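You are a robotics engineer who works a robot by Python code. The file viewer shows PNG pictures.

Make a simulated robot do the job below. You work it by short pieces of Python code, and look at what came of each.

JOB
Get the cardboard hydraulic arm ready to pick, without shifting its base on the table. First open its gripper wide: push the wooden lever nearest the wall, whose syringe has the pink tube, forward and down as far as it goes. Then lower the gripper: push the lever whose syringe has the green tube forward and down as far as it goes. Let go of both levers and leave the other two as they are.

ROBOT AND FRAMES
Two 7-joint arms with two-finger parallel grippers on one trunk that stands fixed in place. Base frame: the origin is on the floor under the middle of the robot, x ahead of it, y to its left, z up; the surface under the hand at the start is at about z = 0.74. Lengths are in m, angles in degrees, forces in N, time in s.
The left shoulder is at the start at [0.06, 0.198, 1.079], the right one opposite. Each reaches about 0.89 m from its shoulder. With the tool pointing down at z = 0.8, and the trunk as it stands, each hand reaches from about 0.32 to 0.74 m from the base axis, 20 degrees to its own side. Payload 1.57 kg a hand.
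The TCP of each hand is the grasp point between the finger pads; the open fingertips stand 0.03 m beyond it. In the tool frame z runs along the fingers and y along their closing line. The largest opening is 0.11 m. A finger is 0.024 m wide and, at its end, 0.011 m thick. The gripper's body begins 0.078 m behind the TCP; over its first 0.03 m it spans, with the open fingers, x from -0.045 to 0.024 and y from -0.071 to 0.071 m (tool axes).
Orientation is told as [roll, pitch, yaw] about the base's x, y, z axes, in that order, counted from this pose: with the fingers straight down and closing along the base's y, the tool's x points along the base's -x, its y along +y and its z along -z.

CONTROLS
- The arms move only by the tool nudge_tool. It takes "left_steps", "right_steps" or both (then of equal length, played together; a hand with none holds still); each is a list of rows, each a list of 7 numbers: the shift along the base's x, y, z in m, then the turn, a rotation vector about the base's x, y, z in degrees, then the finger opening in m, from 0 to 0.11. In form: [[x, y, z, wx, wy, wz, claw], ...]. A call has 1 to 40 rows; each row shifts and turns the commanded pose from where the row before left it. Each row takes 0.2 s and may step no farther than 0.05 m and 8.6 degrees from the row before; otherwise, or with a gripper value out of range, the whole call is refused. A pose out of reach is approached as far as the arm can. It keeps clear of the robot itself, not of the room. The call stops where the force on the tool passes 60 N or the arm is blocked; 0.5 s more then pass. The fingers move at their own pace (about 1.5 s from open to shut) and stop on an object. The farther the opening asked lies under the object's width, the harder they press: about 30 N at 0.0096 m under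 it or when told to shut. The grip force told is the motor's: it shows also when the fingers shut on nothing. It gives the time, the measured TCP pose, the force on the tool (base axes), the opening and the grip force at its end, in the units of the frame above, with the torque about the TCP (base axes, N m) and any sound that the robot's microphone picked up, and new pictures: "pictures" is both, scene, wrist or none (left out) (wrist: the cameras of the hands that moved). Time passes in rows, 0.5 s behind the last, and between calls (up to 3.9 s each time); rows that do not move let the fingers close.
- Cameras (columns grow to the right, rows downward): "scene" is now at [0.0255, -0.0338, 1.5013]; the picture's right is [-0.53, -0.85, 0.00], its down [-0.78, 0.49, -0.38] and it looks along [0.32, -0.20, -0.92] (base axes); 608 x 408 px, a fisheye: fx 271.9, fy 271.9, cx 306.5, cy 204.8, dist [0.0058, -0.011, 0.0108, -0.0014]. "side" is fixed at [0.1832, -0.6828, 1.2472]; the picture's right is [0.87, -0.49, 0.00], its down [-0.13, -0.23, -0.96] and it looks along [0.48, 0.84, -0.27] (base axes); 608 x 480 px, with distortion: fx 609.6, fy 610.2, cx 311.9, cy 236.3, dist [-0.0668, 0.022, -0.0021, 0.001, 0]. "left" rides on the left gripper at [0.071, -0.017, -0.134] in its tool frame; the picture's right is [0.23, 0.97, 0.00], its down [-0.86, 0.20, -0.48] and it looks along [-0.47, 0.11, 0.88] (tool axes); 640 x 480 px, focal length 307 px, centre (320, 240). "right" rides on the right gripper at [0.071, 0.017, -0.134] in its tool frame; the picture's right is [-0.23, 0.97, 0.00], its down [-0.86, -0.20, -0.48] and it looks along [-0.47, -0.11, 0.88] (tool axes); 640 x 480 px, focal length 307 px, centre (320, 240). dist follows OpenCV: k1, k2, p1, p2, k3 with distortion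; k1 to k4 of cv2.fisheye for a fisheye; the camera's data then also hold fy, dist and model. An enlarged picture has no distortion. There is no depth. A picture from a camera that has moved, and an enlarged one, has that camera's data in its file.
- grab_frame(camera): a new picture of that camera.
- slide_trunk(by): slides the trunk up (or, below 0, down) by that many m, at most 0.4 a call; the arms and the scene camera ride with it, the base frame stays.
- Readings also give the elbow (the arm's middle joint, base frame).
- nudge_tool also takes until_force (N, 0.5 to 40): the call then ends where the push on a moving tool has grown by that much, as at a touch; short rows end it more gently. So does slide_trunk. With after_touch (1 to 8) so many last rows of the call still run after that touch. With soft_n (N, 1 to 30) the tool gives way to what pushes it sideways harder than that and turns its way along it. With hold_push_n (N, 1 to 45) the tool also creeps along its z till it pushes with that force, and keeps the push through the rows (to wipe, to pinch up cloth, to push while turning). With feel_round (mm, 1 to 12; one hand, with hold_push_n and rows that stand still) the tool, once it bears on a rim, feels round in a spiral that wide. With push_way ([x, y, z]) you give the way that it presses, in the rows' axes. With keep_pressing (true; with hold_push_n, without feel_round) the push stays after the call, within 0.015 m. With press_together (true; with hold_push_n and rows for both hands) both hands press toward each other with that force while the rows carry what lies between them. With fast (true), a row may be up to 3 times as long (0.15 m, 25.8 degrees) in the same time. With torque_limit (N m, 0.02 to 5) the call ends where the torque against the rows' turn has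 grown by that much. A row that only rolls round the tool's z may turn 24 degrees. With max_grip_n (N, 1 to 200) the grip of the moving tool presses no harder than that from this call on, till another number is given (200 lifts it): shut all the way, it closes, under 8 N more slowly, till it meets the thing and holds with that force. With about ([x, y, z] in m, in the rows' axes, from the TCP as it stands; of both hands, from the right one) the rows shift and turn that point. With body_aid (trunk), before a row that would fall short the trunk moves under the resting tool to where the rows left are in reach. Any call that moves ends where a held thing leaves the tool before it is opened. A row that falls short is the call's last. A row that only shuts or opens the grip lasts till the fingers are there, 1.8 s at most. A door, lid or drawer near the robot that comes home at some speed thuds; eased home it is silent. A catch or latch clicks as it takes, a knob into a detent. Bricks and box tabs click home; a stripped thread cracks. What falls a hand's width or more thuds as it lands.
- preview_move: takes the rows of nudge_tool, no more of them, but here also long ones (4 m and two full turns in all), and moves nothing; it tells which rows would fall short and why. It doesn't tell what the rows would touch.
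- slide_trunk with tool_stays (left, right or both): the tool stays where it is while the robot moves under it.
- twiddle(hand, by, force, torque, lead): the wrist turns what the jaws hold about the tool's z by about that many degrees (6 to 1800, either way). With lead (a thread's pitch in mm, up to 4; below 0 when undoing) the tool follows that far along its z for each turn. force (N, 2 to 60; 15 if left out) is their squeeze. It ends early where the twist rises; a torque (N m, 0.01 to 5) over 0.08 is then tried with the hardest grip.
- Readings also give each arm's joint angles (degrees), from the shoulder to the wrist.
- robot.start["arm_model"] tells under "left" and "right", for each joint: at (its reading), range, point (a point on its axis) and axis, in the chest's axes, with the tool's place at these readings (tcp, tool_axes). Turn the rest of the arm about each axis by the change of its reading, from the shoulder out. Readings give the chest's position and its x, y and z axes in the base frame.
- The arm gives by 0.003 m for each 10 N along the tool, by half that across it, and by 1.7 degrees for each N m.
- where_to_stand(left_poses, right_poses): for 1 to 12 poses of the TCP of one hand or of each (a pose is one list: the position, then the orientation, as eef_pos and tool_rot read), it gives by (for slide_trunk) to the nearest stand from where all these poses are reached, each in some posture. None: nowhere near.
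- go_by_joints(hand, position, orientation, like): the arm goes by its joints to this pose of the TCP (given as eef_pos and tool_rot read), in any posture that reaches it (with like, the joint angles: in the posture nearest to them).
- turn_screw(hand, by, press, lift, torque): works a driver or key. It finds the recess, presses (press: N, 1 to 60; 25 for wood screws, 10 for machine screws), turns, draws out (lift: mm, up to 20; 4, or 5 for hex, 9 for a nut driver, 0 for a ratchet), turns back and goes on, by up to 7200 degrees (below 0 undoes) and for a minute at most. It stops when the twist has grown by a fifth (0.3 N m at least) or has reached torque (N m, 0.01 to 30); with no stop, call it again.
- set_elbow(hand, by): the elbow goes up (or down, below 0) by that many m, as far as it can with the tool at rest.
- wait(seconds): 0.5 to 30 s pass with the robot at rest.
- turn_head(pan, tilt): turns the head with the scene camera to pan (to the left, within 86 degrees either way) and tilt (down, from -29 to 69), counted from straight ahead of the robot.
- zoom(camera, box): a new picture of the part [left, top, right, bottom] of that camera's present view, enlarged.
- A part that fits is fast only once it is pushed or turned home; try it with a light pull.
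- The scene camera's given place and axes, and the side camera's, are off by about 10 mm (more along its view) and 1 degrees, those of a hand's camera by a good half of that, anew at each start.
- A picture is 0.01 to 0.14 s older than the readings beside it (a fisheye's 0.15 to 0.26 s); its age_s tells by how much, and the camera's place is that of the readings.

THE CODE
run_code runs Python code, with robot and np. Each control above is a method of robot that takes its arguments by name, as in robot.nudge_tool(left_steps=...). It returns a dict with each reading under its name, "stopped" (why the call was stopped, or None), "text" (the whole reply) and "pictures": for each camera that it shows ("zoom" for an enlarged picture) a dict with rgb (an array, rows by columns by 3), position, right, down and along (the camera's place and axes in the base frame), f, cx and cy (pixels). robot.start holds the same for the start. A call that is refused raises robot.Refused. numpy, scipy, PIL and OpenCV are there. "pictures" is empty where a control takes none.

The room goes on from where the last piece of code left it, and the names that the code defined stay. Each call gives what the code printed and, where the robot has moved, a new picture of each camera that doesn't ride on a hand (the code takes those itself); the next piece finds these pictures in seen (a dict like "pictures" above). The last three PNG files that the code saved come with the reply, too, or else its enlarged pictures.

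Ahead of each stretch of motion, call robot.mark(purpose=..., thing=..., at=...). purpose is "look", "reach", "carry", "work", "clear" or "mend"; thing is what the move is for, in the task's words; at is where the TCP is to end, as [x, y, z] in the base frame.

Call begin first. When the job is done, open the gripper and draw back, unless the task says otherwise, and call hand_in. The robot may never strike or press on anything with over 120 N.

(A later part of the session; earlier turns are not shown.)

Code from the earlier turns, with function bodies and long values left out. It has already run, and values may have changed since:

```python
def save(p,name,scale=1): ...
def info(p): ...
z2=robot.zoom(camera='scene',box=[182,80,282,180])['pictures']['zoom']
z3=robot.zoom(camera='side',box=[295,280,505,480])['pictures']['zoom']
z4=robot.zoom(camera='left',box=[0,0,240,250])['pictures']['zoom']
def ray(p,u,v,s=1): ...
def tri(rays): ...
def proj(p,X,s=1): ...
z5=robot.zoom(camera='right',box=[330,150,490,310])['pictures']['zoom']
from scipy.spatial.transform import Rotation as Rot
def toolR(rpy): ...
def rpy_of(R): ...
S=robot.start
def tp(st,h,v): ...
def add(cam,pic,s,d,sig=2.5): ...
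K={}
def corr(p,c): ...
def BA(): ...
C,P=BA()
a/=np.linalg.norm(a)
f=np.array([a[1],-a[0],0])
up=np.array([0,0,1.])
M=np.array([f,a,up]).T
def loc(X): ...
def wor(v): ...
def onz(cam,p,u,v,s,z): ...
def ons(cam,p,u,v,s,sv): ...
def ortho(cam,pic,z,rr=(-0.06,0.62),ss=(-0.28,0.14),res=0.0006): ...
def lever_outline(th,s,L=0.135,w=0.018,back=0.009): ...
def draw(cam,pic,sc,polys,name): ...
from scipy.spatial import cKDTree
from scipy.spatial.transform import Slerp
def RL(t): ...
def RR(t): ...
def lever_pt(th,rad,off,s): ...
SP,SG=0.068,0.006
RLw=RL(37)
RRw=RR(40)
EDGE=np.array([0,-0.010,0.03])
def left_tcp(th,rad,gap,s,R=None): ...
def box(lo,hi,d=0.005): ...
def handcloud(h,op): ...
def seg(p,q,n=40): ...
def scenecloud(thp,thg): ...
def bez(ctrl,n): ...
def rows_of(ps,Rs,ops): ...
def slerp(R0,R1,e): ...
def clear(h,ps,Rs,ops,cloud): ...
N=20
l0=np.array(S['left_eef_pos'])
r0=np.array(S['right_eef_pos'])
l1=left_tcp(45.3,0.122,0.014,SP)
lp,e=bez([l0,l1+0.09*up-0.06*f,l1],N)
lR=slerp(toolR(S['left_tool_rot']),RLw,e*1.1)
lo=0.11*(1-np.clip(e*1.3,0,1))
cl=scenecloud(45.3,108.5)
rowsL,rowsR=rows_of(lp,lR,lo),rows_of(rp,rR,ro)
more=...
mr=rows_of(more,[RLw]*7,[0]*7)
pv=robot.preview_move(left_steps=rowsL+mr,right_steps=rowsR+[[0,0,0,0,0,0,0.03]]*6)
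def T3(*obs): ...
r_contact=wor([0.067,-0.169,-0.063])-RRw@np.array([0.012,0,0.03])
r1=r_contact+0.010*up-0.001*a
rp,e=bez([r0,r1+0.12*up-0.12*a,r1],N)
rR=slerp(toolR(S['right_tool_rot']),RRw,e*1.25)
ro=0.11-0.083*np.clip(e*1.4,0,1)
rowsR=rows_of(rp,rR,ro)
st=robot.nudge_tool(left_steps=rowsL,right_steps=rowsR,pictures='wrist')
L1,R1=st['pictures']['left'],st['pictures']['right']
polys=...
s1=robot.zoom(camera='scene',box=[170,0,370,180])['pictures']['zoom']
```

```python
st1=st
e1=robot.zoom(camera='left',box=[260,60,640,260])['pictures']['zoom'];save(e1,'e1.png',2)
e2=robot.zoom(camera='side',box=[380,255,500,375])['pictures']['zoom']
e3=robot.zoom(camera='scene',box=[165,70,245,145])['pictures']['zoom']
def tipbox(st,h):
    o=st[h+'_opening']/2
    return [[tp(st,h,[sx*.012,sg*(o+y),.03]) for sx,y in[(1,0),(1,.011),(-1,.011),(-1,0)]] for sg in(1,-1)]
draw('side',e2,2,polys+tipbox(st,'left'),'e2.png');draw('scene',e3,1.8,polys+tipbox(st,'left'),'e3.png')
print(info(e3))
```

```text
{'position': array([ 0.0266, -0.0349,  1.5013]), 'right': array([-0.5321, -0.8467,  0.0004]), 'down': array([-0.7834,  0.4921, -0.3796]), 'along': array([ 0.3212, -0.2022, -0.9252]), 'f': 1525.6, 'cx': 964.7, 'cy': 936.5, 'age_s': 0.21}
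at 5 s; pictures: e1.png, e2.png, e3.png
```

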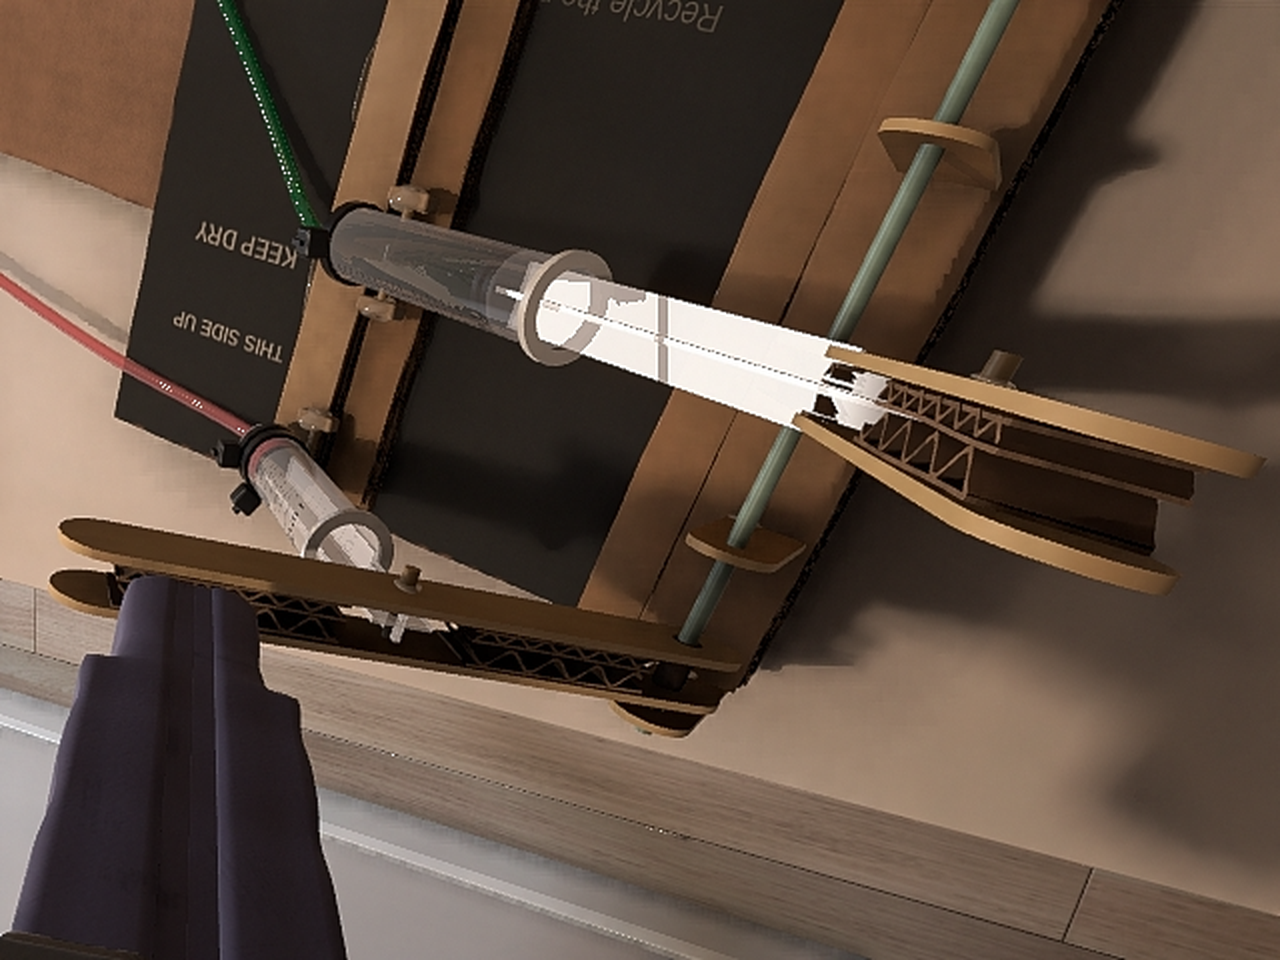

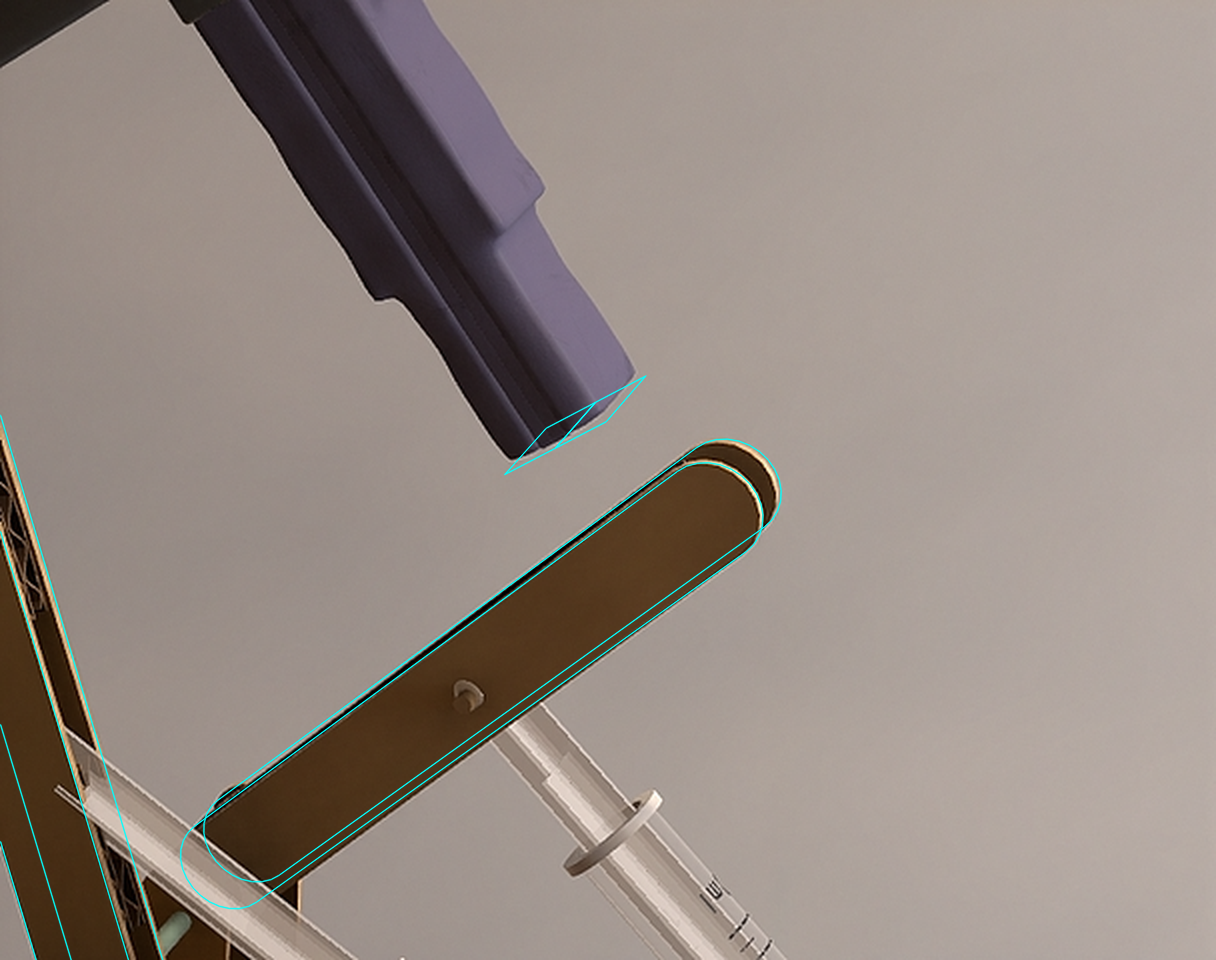

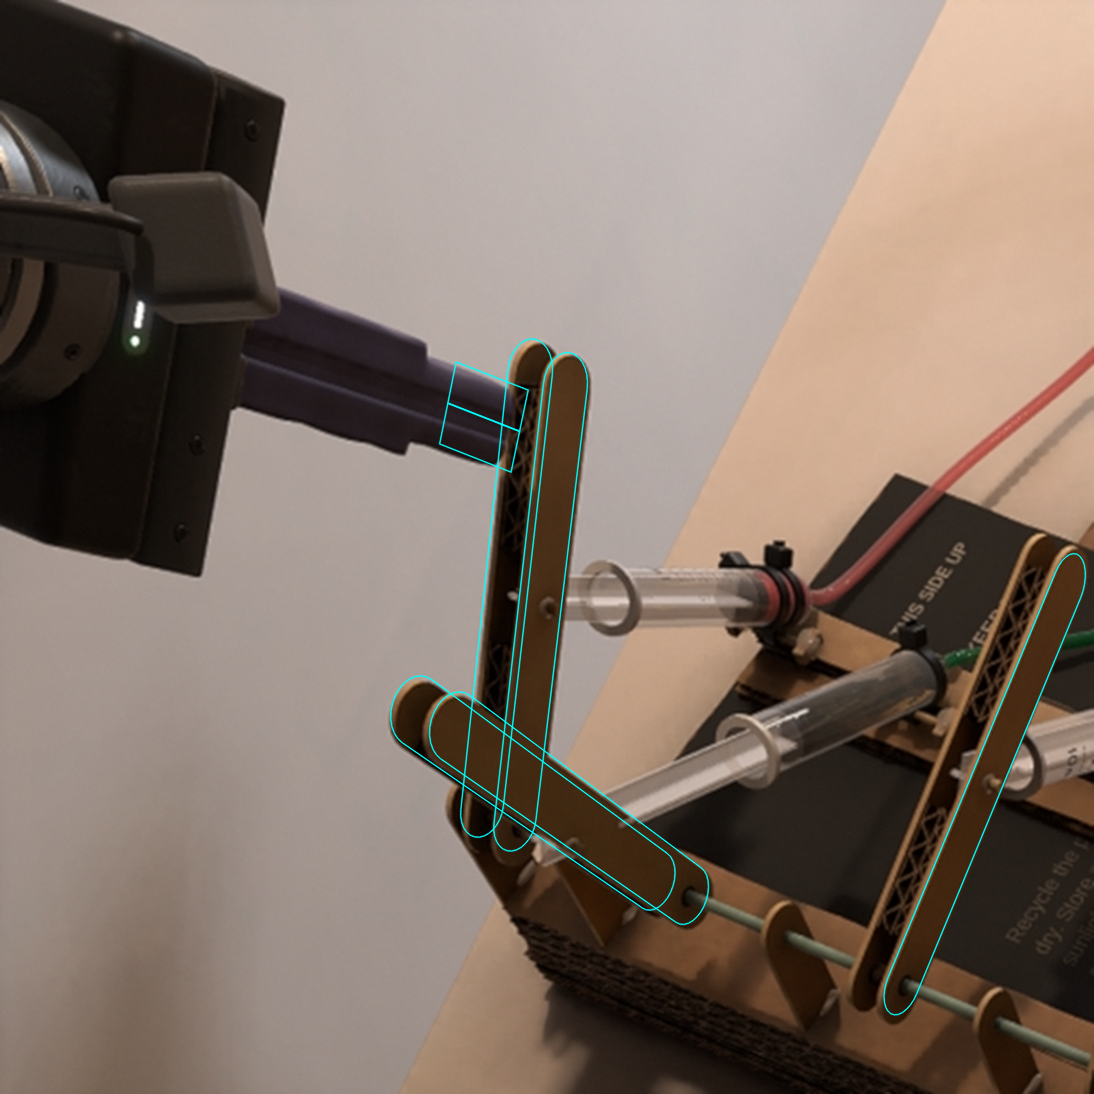

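```python
K['lt1']=tp(st1,'left',[.012,0,.03]);K['rt1']=tp(st1,'right',[.012,.01375,.03]);K['rt2']=tp(st1,'right',[.012,-.01375,.03])
add('left',e1,2,{'pink_pin':(411,568),'green_pin':(1006,353),'pink_tip':(60,525,6),'green_tip':(1095,405,40),'P':(180,321),'corner':(114,416),'lt1':(192,584),'pink_piv':(688,641)},4)
add('side',e2,2,{'lt1':(562,440)},5);add('scene',e3,1.8,{'lt1':(520,430,5),'corner':(897,474),'pink_piv':(518,829,4)},3)
add('scene',z2,1.6,{'P':(551,267)},3);add('side',z3,1.6,{'P':(941,612)},3);add('left',z4,1.6,{'P':(184,686)},3)
add('right',R1,1.8,{'peg':(390,392),'axle_end':(878,445,8),'rt1':(630,354),'rt2':(542,376)},4)
C,P=BA()
for k in P:
    v=loc(P[k]);print(k,v,round(np.hypot(v[0],v[2]),4),round(np.degrees(np.arctan2(v[2],v[0])),1))
for k in('lt1','rt1','rt2'):print(k,loc(K[k]))
for uv in [(686,290),(688,385),(468,362),(480,315),(738,270)]: print(loc(onz('right',R1,*uv,1.8,0.757)))
```

```text
cost 31.640906082810204 178
scene [-0.001   0.0041  0.0038] [-0.5513  0.2717 -0.0231]
side [-0.0006 -0.0028  0.0075] [ 0.0368 -0.5646  0.6221]
left [0.0052 0.0029 0.0043] [-0.0355 -0.2712  0.0244]
right [-0.0041 -0.0011 -0.0038] [ 0.0045 -0.6136  0.4104]
P [ 0.773  -0.1901  0.7593] [0.0014 0.001  0.0016]
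axle_end [ 0.4744 -0.1503  0.8205] [0.0013 0.0013 0.0016]
blue_pin [ 0.5984 -0.1404  0.8466] [0.0014 0.0008 0.0017]
blue_piv [ 0.5688 -0.0905  0.821 ] [0.0009 0.0008 0.0012]
blue_tip [ 0.6386 -0.1943  0.8728] [0.0031 0.0019 0.0032]
corner [ 0.8165 -0.1878  0.7579] [0.0037 0.0019 0.004 ]
green_pin [ 0.617  -0.0293  0.8726] [0.0007 0.0006 0.001 ]
green_piv [ 0.6333 -0.0497  0.82  ] [0.001  0.0008 0.0012]
green_tip [ 0.6145 -0.0179  0.9401] [0.0016 0.0015 0.0021]
peg [ 0.5573 -0.2536  0.765 ] [0.0024 0.001  0.0023]
pink_pin [ 0.7064 -0.0579  0.8666] [0.001  0.0007 0.0013]
pink_piv [ 0.6865 -0.0166  0.8167] [0.0015 0.0009 0.0029]
pink_tip [ 0.7352 -0.0967  0.9157] [0.0021 0.0013 0.0023]
red_pin [ 0.5222 -0.1684  0.8622] [0.001  0.0008 0.0012]
red_piv [ 0.5006 -0.1337  0.8224] [0.0009 0.0008 0.0012]
red_tip [ 0.5556 -0.2146  0.9138] [0.0025 0.0017 0.0027]
tc [0.6234 0.1194 0.7412] [0.0025 0.002  0.0033]
left ('left', 1, 1) [-1.5853 -1.6086]
scene lt1 [-1.9278  0.0695]
right rt2 [ 0.3044 -1.6439]
P [ 0.1939  0.0397 -0.0607] 0.2032 -17.4
axle_end [-0.0003 -0.1907  0.0005] 0.0006 116.9
blue_pin [ 0.0581 -0.0809  0.0266] 0.0639 24.6
blue_piv [ 0.0001 -0.0789  0.001 ] 0.001 83.9
blue_tip [ 0.1252 -0.0759  0.0528] 0.1359 22.9
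corner [ 0.2153  0.0776 -0.0621] 0.2241 -16.1
green_pin [-0.0256 -0.0054  0.0526] 0.0585 115.9
green_piv [ 0.0004 -0.0026 -0.    ] 0.0004 -2.3
green_tip [-0.0366 -0.0014  0.1201] 0.1256 106.9
peg [ 0.1314 -0.1763 -0.055 ] 0.1425 -22.7
pink_pin [0.0466 0.0545 0.0466] 0.066 45.0
pink_piv [ 0.0011  0.06   -0.0033] 0.0034 -71.9
pink_tip [0.0948 0.058  0.0957] 0.1347 45.3
red_pin [ 0.0407 -0.1601  0.0422] 0.0586 46.0
red_piv [-0.0001 -0.1597  0.0024] 0.0024 92.7
red_tip [ 0.0977 -0.1568  0.0938] 0.1354 43.8
tc [-0.1475  0.0799 -0.0788] 0.1672 -151.9
lt1 [0.0617 0.055  0.0985]
rt1 [ 0.0525 -0.1718 -0.0534]
rt2 [ 0.08   -0.1718 -0.0534]
[ 0.0311 -0.1825 -0.063 ]
[ 0.0305 -0.1143 -0.063 ]
[ 0.1051 -0.1713 -0.063 ]
[ 0.0922 -0.195  -0.063 ]
[ 0.0157 -0.1863 -0.063 ]
at 5 s; pictures: none, as the robot has not moved
```

```python
SP,SG=0.0648,0.0037
d=-0.012*up+0.004*a+0.001*f
robot.mark(purpose='work',thing='hold the base of the cardboard hydraulic arm down on the table',at=[float(v) for v in np.array(st['right_eef_pos'])+d])
st=robot.nudge_tool(right_steps=[[*map(float,d*k),0,0,0,0.027] for k in(.22,.22,.16,.1,.1,.1,.1)],until_force=3)
print(st['stopped'],st['right_eef_pos'],st['right_force'],st['right_torque'],loc(tp(st,'right',[.012,0,.03])))
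st=robot.nudge_tool(right_steps=[[0,0,0,0,0,0,0.027]]*4,hold_push_n=15,push_way=[float(v) for v in -up*np.cos(.17)+a*np.sin(.17)],keep_pressing=True,pictures='wrist')
print(st['text']);print(loc(tp(st,'right',[.012,0,.03])),M.T@np.array(st['right_force']))
save(st['pictures']['right'],'r2.png',1.8)
```

```text
None [0.5205, -0.2002, 0.7873] [0.3, 1.3, 2.5] [0.01, 0.0, 0.01] [ 0.0666 -0.1685 -0.0634]
t: 7.8
left_eef_pos: [0.715, -0.0485, 0.9422]
left_tool_rot: [-36.9, 0.1, 32.6]
left_force: [0.0, 0.0, 0.3]
left_mean force: [-0.55, -0.15, -0.04]
left_torque: [0.0, 0.01, 0.0]
left_opening: 0.0001
left_grasp_force: 23.0
left_joint angles: [-23.6, 58.5, -20.0, 60.9, 33.6, 44.4, 24.5]
left_elbow: [0.3205, 0.1494, 1.2356]
right_eef_pos: [0.5204, -0.2002, 0.7872]
right_tool_rot: [-0.1, -40.2, 32.6]
right_force: [-2.8, -2.6, 13.7]
right_mean force: [-2.84, -1.84, 12.37]
right_still pressing with: 15
right_torque: [0.06, 0.02, 0.02]
right_opening: 0.0274
right_grasp_force: 0.0
right_joint angles: [52.2, 40.5, 35.0, 126.7, 16.0, -10.3, -84.8]
right_elbow: [0.2132, -0.4261, 1.2249]
right joints allow a turn about the tool's z of: [350.0, -220.0]
trunk travel left (down, up): [-0.527, 0.063]
chest position: [0.0029, -0.0019, 1.0779]
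chest axes: [[1.0, -0.0001, -0.001], [0.0001, 1.0, 0.0008], [0.001, -0.0008, 1.0]]
head pan, tilt: [-32.1, 67.6]
[ 0.0666 -0.1686 -0.0635] [ 0.6865 -3.7588 13.7   ]
at 8 s; pictures: scene, side, r2.png
```

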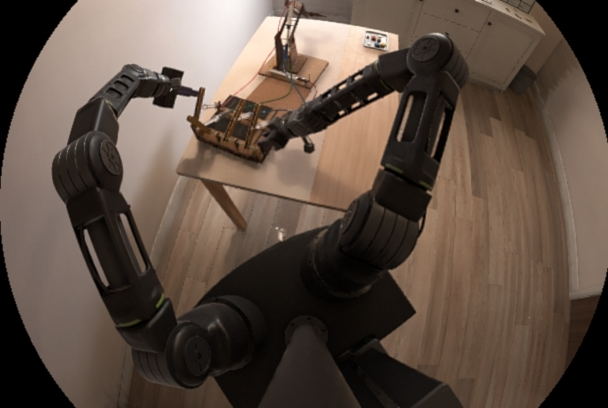

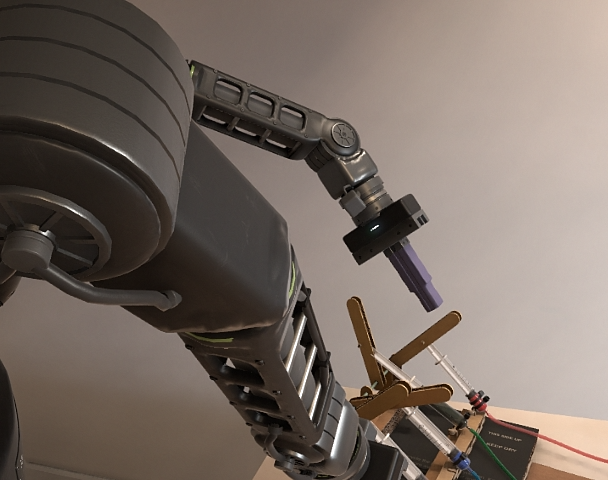

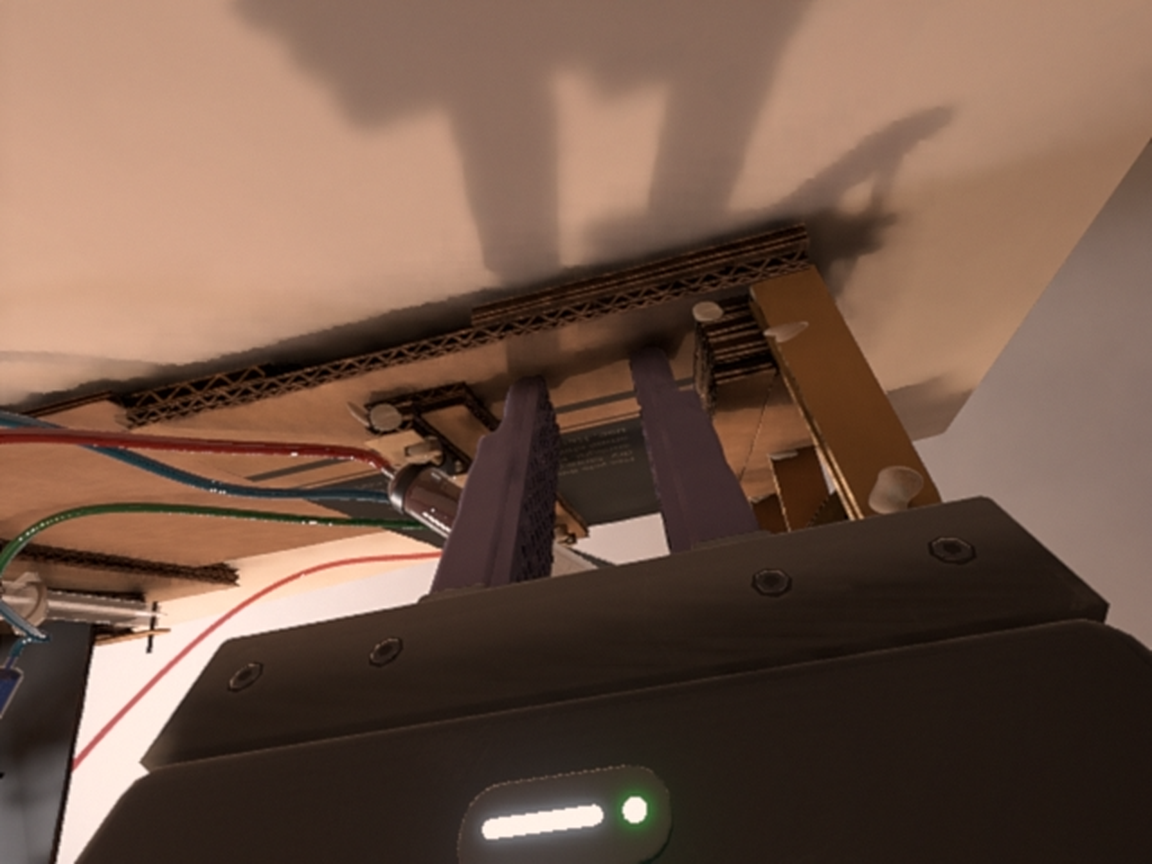

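```python
R2=st['pictures']['right']
p0=np.array(st['left_eef_pos'])
pc=left_tcp(45.3,0.121,0,SP)
ths=list(np.linspace(45.3,32,10)[1:])+list(np.linspace(32,20,19)[1:])
ps=list(np.linspace(p0,pc,6))+[left_tcp(t,0.121-0.003*(45.3-t)/25,0,SP) for t in ths]
rows=rows_of(ps,[RLw]*len(ps),[0]*len(ps))
robot.mark(purpose='work',thing='push the lever with the pink tube forward and down to its stop',at=[float(v) for v in left_tcp(26,0.119,0,SP)])
st=robot.nudge_tool(left_steps=rows,until_force=9,pictures='wrist');print(st['text'])
def rep(st):
    v=loc(tp(st,'left',EDGE));rr=np.hypot(v[0],v[2])
    th=np.degrees(np.arctan2(v[2],v[0])-np.arcsin(.009/rr))
    print('edge',v,'rad',rr,'th',th,'F',M.T@np.array(st['left_force']),'Fr',M.T@np.array(st['right_force']))
    return th,np.sqrt(rr**2-.009**2)
rep(st)
save(st['pictures']['left'],'l2.png',1.8)
g1=robot.zoom(camera='side',box=[380,295,510,425])['pictures']['zoom'];save(g1,'g1.png',2)
s2=robot.zoom(camera='scene',box=[170,0,370,180])['pictures']['zoom'];save(s2,'s2.png',1.8)
```

```text
t: 13.0
left_eef_pos: [0.7298, -0.0762, 0.9036]
left_tool_rot: [-36.9, 0.0, 32.6]
left_force: [-1.0, -0.1, 3.4]
left_torque: [0.0, 0.01, -0.01]
left_opening: 0.0001
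left_grasp_force: 23.5
left_joint angles: [-22.7, 67.3, -19.2, 51.9, 33.8, 43.8, 26.5]
left_elbow: [0.3375, 0.1318, 1.1946]
right_eef_pos: [0.5204, -0.2002, 0.7871]
right_tool_rot: [-0.1, -40.2, 32.6]
right_force: [-3.1, -1.8, 16.1]
right_still pressing with: 15
right_torque: [0.05, -0.03, 0.03]
right_opening: 0.0274
right_grasp_force: 0.0
right_joint angles: [52.2, 40.6, 35.0, 126.6, 16.0, -10.3, -84.8]
right_elbow: [0.2132, -0.4261, 1.2249]
left joints allow a turn about the tool's z of: [230.0, -150.0]
trunk travel left (down, up): [-0.527, 0.063]
chest position: [0.0025, -0.0017, 1.0779]
chest axes: [[1.0, -0.0001, -0.0006], [0.0001, 1.0, 0.0007], [0.0006, -0.0007, 1.0]]
head pan, tilt: [-32.1, 67.6]
stopped in row 24 (left hand): the force on the tool changed by as much as was asked; the commanded pose now lies on the row's line, as far along as the tool got
edge [0.1006 0.0645 0.0656] rad 0.12013726799894328 th 28.80738204338791 F [-0.4534 -0.8969  3.4   ] Fr [-0.1493 -3.5816 16.1   ]
at 13 s; pictures: scene, side, l2.png, g1.png, s2.png
```

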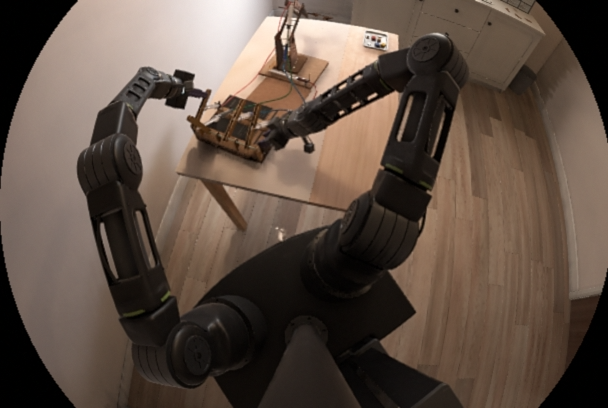

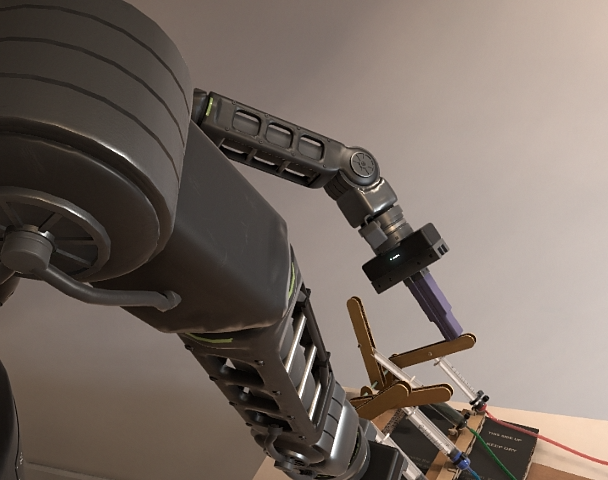

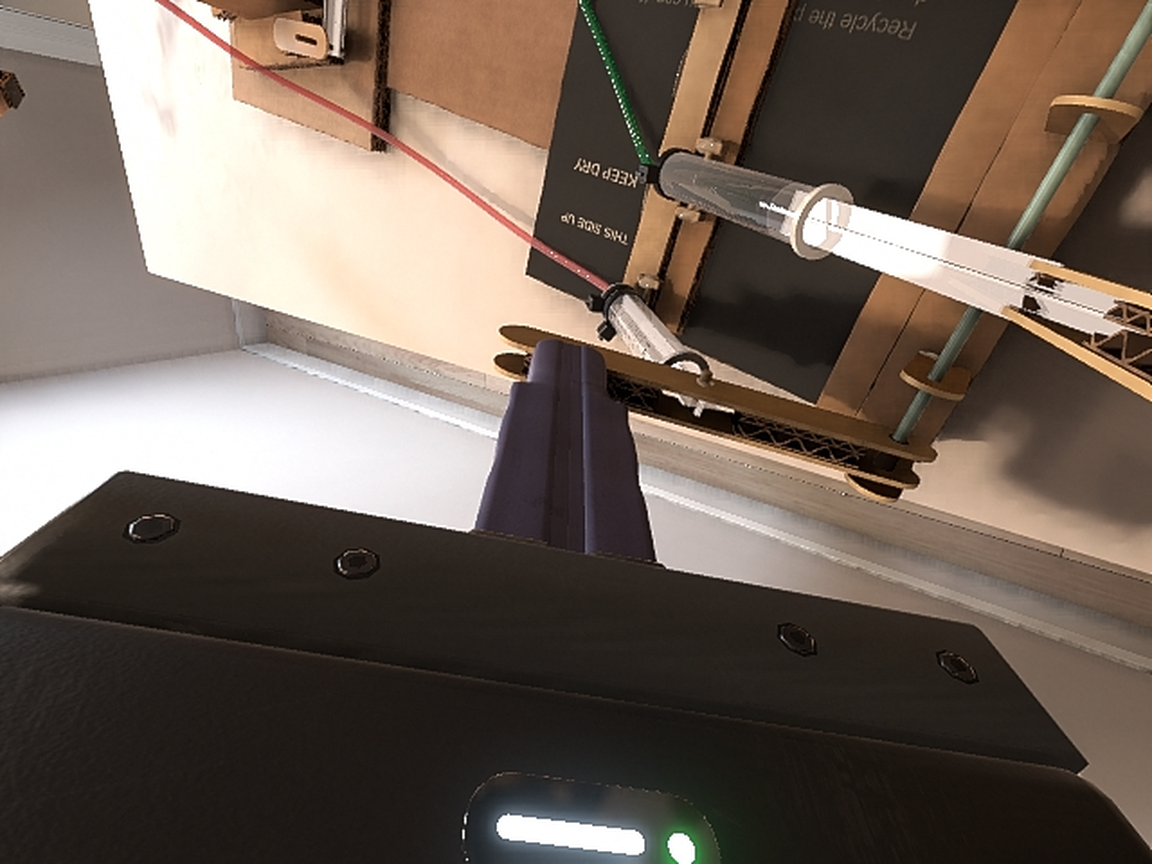

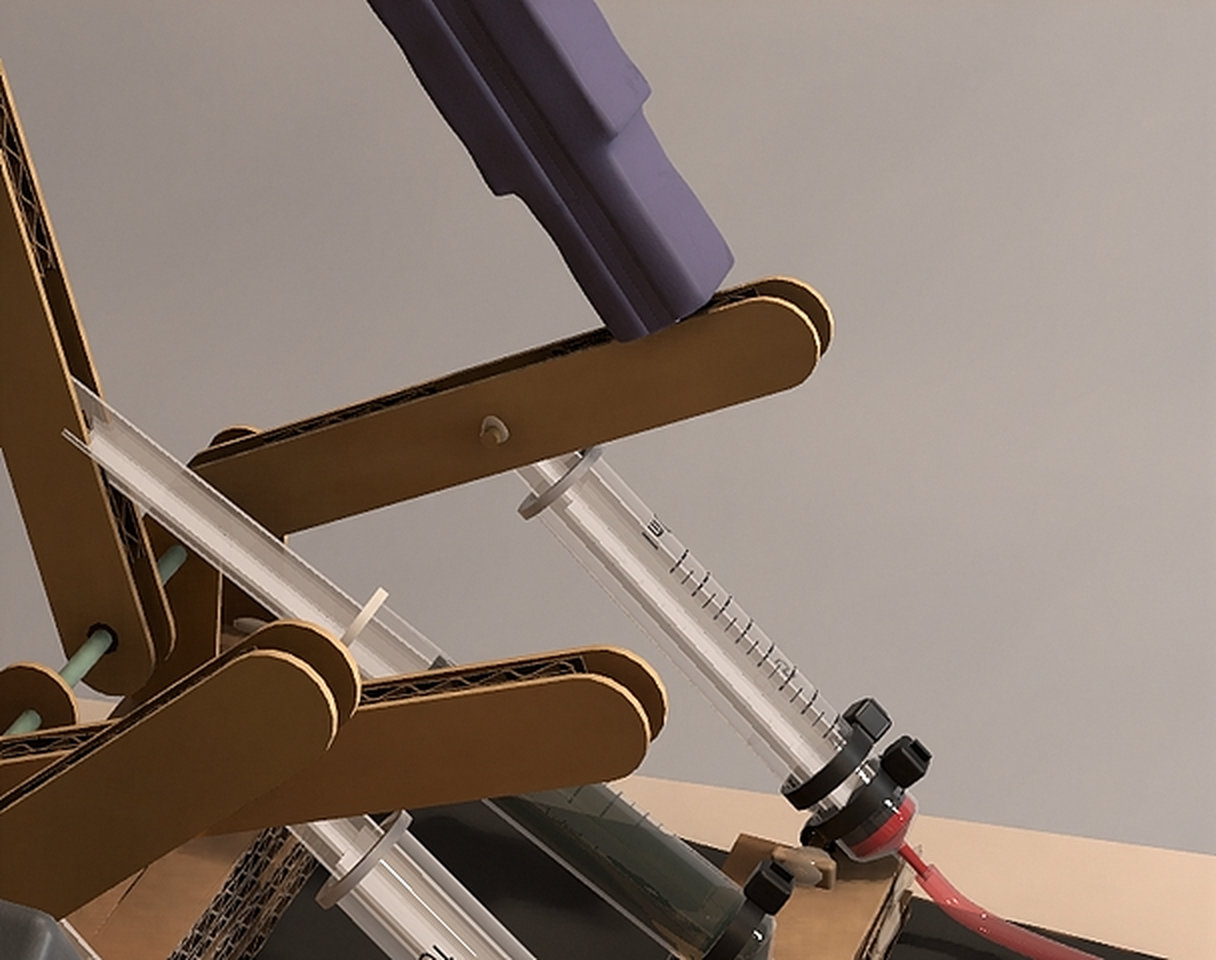

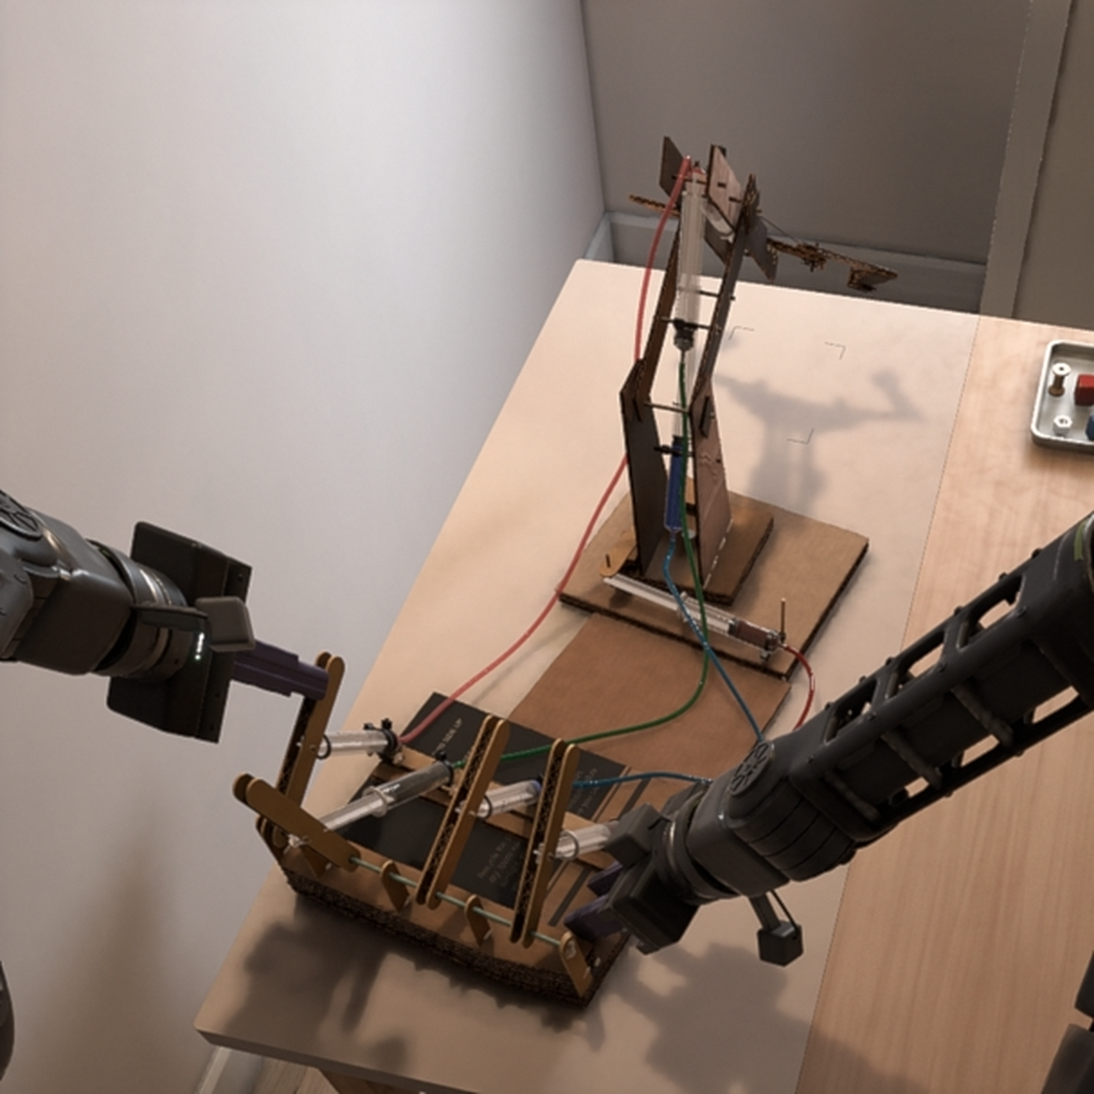

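```python
g2=robot.zoom(camera='side',box=[415,325,505,420])['pictures']['zoom'];save(g2,'g2.png',2)
for uv in [(818,338),(490,436)]:
    v=loc(ons('side',g1,*uv,2,0.0585 if uv[0]>800 else 0.0545));print(v,np.degrees(np.arctan2(v[2],v[0])))
p0=np.array(st['left_eef_pos'])
pg=left_tcp(108,0.112,0.014,SG)
print(loc(p0+RLw@EDGE),loc(pg+RLw@EDGE))
ctrl=[p0,p0+0.10*up-0.05*f,pg+0.09*up-0.0*f+0.07*a,pg+0.01*up-0.035*f+0.0*a,pg]
gp,e=bez(ctrl,14)
cl2=scenecloud(27.5,108)
print(np.hstack([np.array([loc(p+RLw@EDGE) for p in gp]),clear('left',gp,[RLw]*15,[0]*15,cl2)]))
for t in (108,90,70,50,30,20): print(t,clear('left',[left_tcp(t,.111,0,SG)],[RLw],[0],scenecloud(27.5,t)))
```

```text
[0.1193 0.0585 0.0627] 27.719720236319407
[0.0582 0.0545 0.0304] 27.570940972448785
[0.1007 0.0645 0.0657] [-0.0565  0.0037  0.0994]
[[ 0.1007  0.0645  0.0657  0.0009  0.0308  0.9232]
 [ 0.099   0.0645  0.069   0.0031  0.0308  0.9265]
 [ 0.0938  0.0645  0.0782  0.0136  0.0309  0.9357]
 [ 0.085   0.0646  0.0917  0.0296  0.0341  0.9492]
 [ 0.0719  0.0647  0.1077  0.0498  0.0456  0.9652]
 [ 0.0544  0.0644  0.1241  0.0583  0.0638  0.9816]
 [ 0.0325  0.0629  0.1385  0.0522  0.0855  0.996 ]
 [ 0.0072  0.0593  0.1483  0.0456  0.1065  1.0059]
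 [-0.0191  0.0525  0.1512  0.0369  0.1229  1.0087]
 [-0.0425  0.0422  0.146   0.0312  0.1318  1.0035]
 [-0.0594  0.0297  0.1346  0.0258  0.1325  0.9921]
 [-0.0675  0.0173  0.1204  0.0216  0.1261  0.9779]
 [-0.0666  0.0078  0.1076  0.0203  0.1153  0.9651]
 [-0.06    0.004   0.1008  0.0159  0.1058  0.9583]
 [-0.0565  0.0037  0.0994  0.0131  0.1027  0.9569]]
108 [[0.001  0.0972 0.9603]]
90 [[0.0008 0.0988 0.9685]]
70 [[0.0006 0.1018 0.9649]]
50 [[0.0004 0.1054 0.9483]]
30 [[0.0003 0.0973 0.9208]]
20 [[0.0004 0.0792 0.9039]]
at 13 s; pictures: g2.png
```

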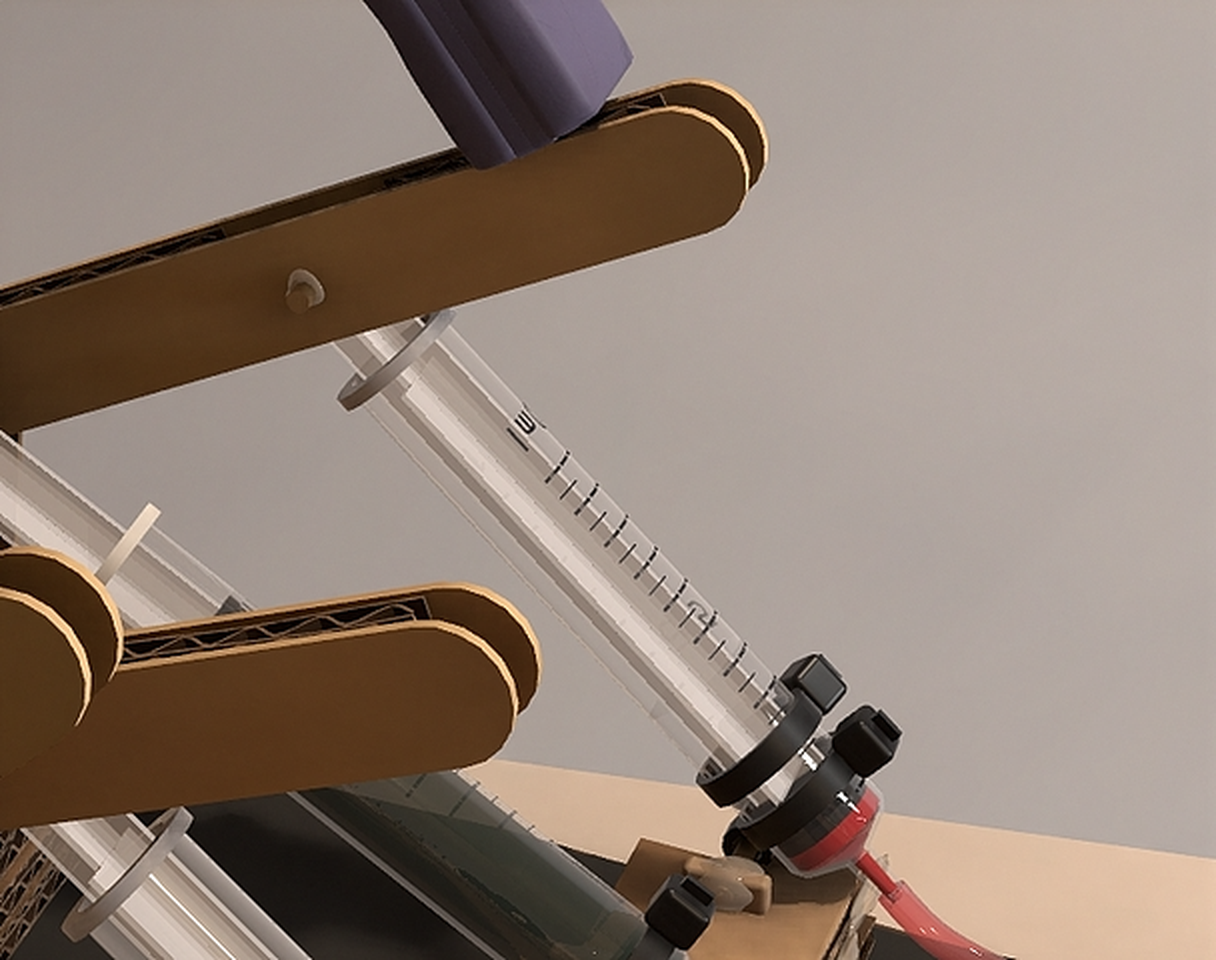

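```python
n=np.sin(np.radians(28))*f-np.cos(np.radians(28))*up
pb=np.array(st['left_eef_pos'])
robot.mark(purpose='work',thing='press the lever with the pink tube home against its stop',at=[float(v) for v in pb])
st=robot.nudge_tool(left_steps=[[*map(float,n*0.0008),0,0,0,0]]*3);rep(st)
gave=(np.array(st['left_eef_pos'])-pb)@n;print('gave',gave,st['stopped'])
if gave<0.0009:
    p0=np.array(st['left_eef_pos'])+0.0025*n
    ctrl=[p0,p0+0.10*up-0.05*f,pg+0.09*up+0.05*a,pg+0.02*up-0.04*f,pg]
    gp,e=bez(ctrl,14);print(clear('left',gp,[RLw]*15,[0]*15,cl2)[3:].min(0))
    robot.mark(purpose='reach',thing='lever with the green tube',at=[float(v) for v in pg])
    st=robot.nudge_tool(left_steps=rows_of(gp,[RLw]*15,[0]*15),pictures='wrist');print(st['text']);rep(st);print(pg)
    polys=[lever_outline(27.7,SP-.006,.1345),lever_outline(27.7,SP+.006,.1345),lever_outline(107.6,SG-.006,0.1255),lever_outline(107.6,SG+.006,0.1255),lever_outline(22.9,-0.078),lever_outline(44,-0.158)]
    draw('left',st['pictures']['left'],1.8,polys+tipbox(st,'left'),'l3.png')
    g3=robot.zoom(camera='side',box=[295,260,505,480])['pictures']['zoom'];draw('side',g3,2,polys+tipbox(st,'left'),'g3.png')
    s3=robot.zoom(camera='scene',box=[160,80,280,180])['pictures']['zoom'];draw('scene',s3,1.8,polys+tipbox(st,'left'),'s3.png')
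```

```text
edge [0.1007 0.0645 0.0653] rad 0.12003848776885145 th 28.6379463195299 F [-2.3634 -1.1021  5.5   ] Fr [-0.3717 -3.5583 13.    ]
gave 0.000329710912210627 None
[0.0131 0.0327 0.9471]
t: 16.8
left_eef_pos: [0.5945, 0.0261, 0.9366]
left_tool_rot: [-36.8, 0.0, 32.6]
left_force: [-0.7, 0.0, -0.5]
left_torque: [0.02, 0.0, 0.04]
left_opening: 0.0001
left_grasp_force: 23.4
left_joint angles: [-20.5, 33.2, -15.3, 102.0, 35.9, 29.4, 9.1]
left_elbow: [0.249, 0.2244, 1.3232]
right_eef_pos: [0.5205, -0.2001, 0.7872]
right_tool_rot: [-0.1, -40.1, 32.6]
right_force: [-2.3, -2.9, 14.0]
right_still pressing with: 15
right_torque: [0.08, 0.01, 0.04]
right_opening: 0.0274
right_grasp_force: 0.0
right_joint angles: [52.1, 40.4, 34.9, 126.6, 16.0, -10.1, -84.8]
right_elbow: [0.2112, -0.4247, 1.223]
left joints allow a turn about the tool's z of: [250.0, -180.0]
trunk travel left (down, up): [-0.527, 0.063]
chest position: [0.001, -0.0012, 1.0782]
chest axes: [[1.0, 0.0001, -0.0008], [-0.0001, 1.0, 0.0006], [0.0008, -0.0006, 1.0]]
head pan, tilt: [-32.1, 67.6]
edge [-0.0584  0.0054  0.0986] rad 0.1145695678237416 th 116.14019269361533 F [-0.3764 -0.5902 -0.5   ] Fr [ 1.2083 -3.4986 14.    ]
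[0.5941 0.0236 0.9374]
at 17 s; pictures: scene, side, l3.png, g3.png, s3.png
```

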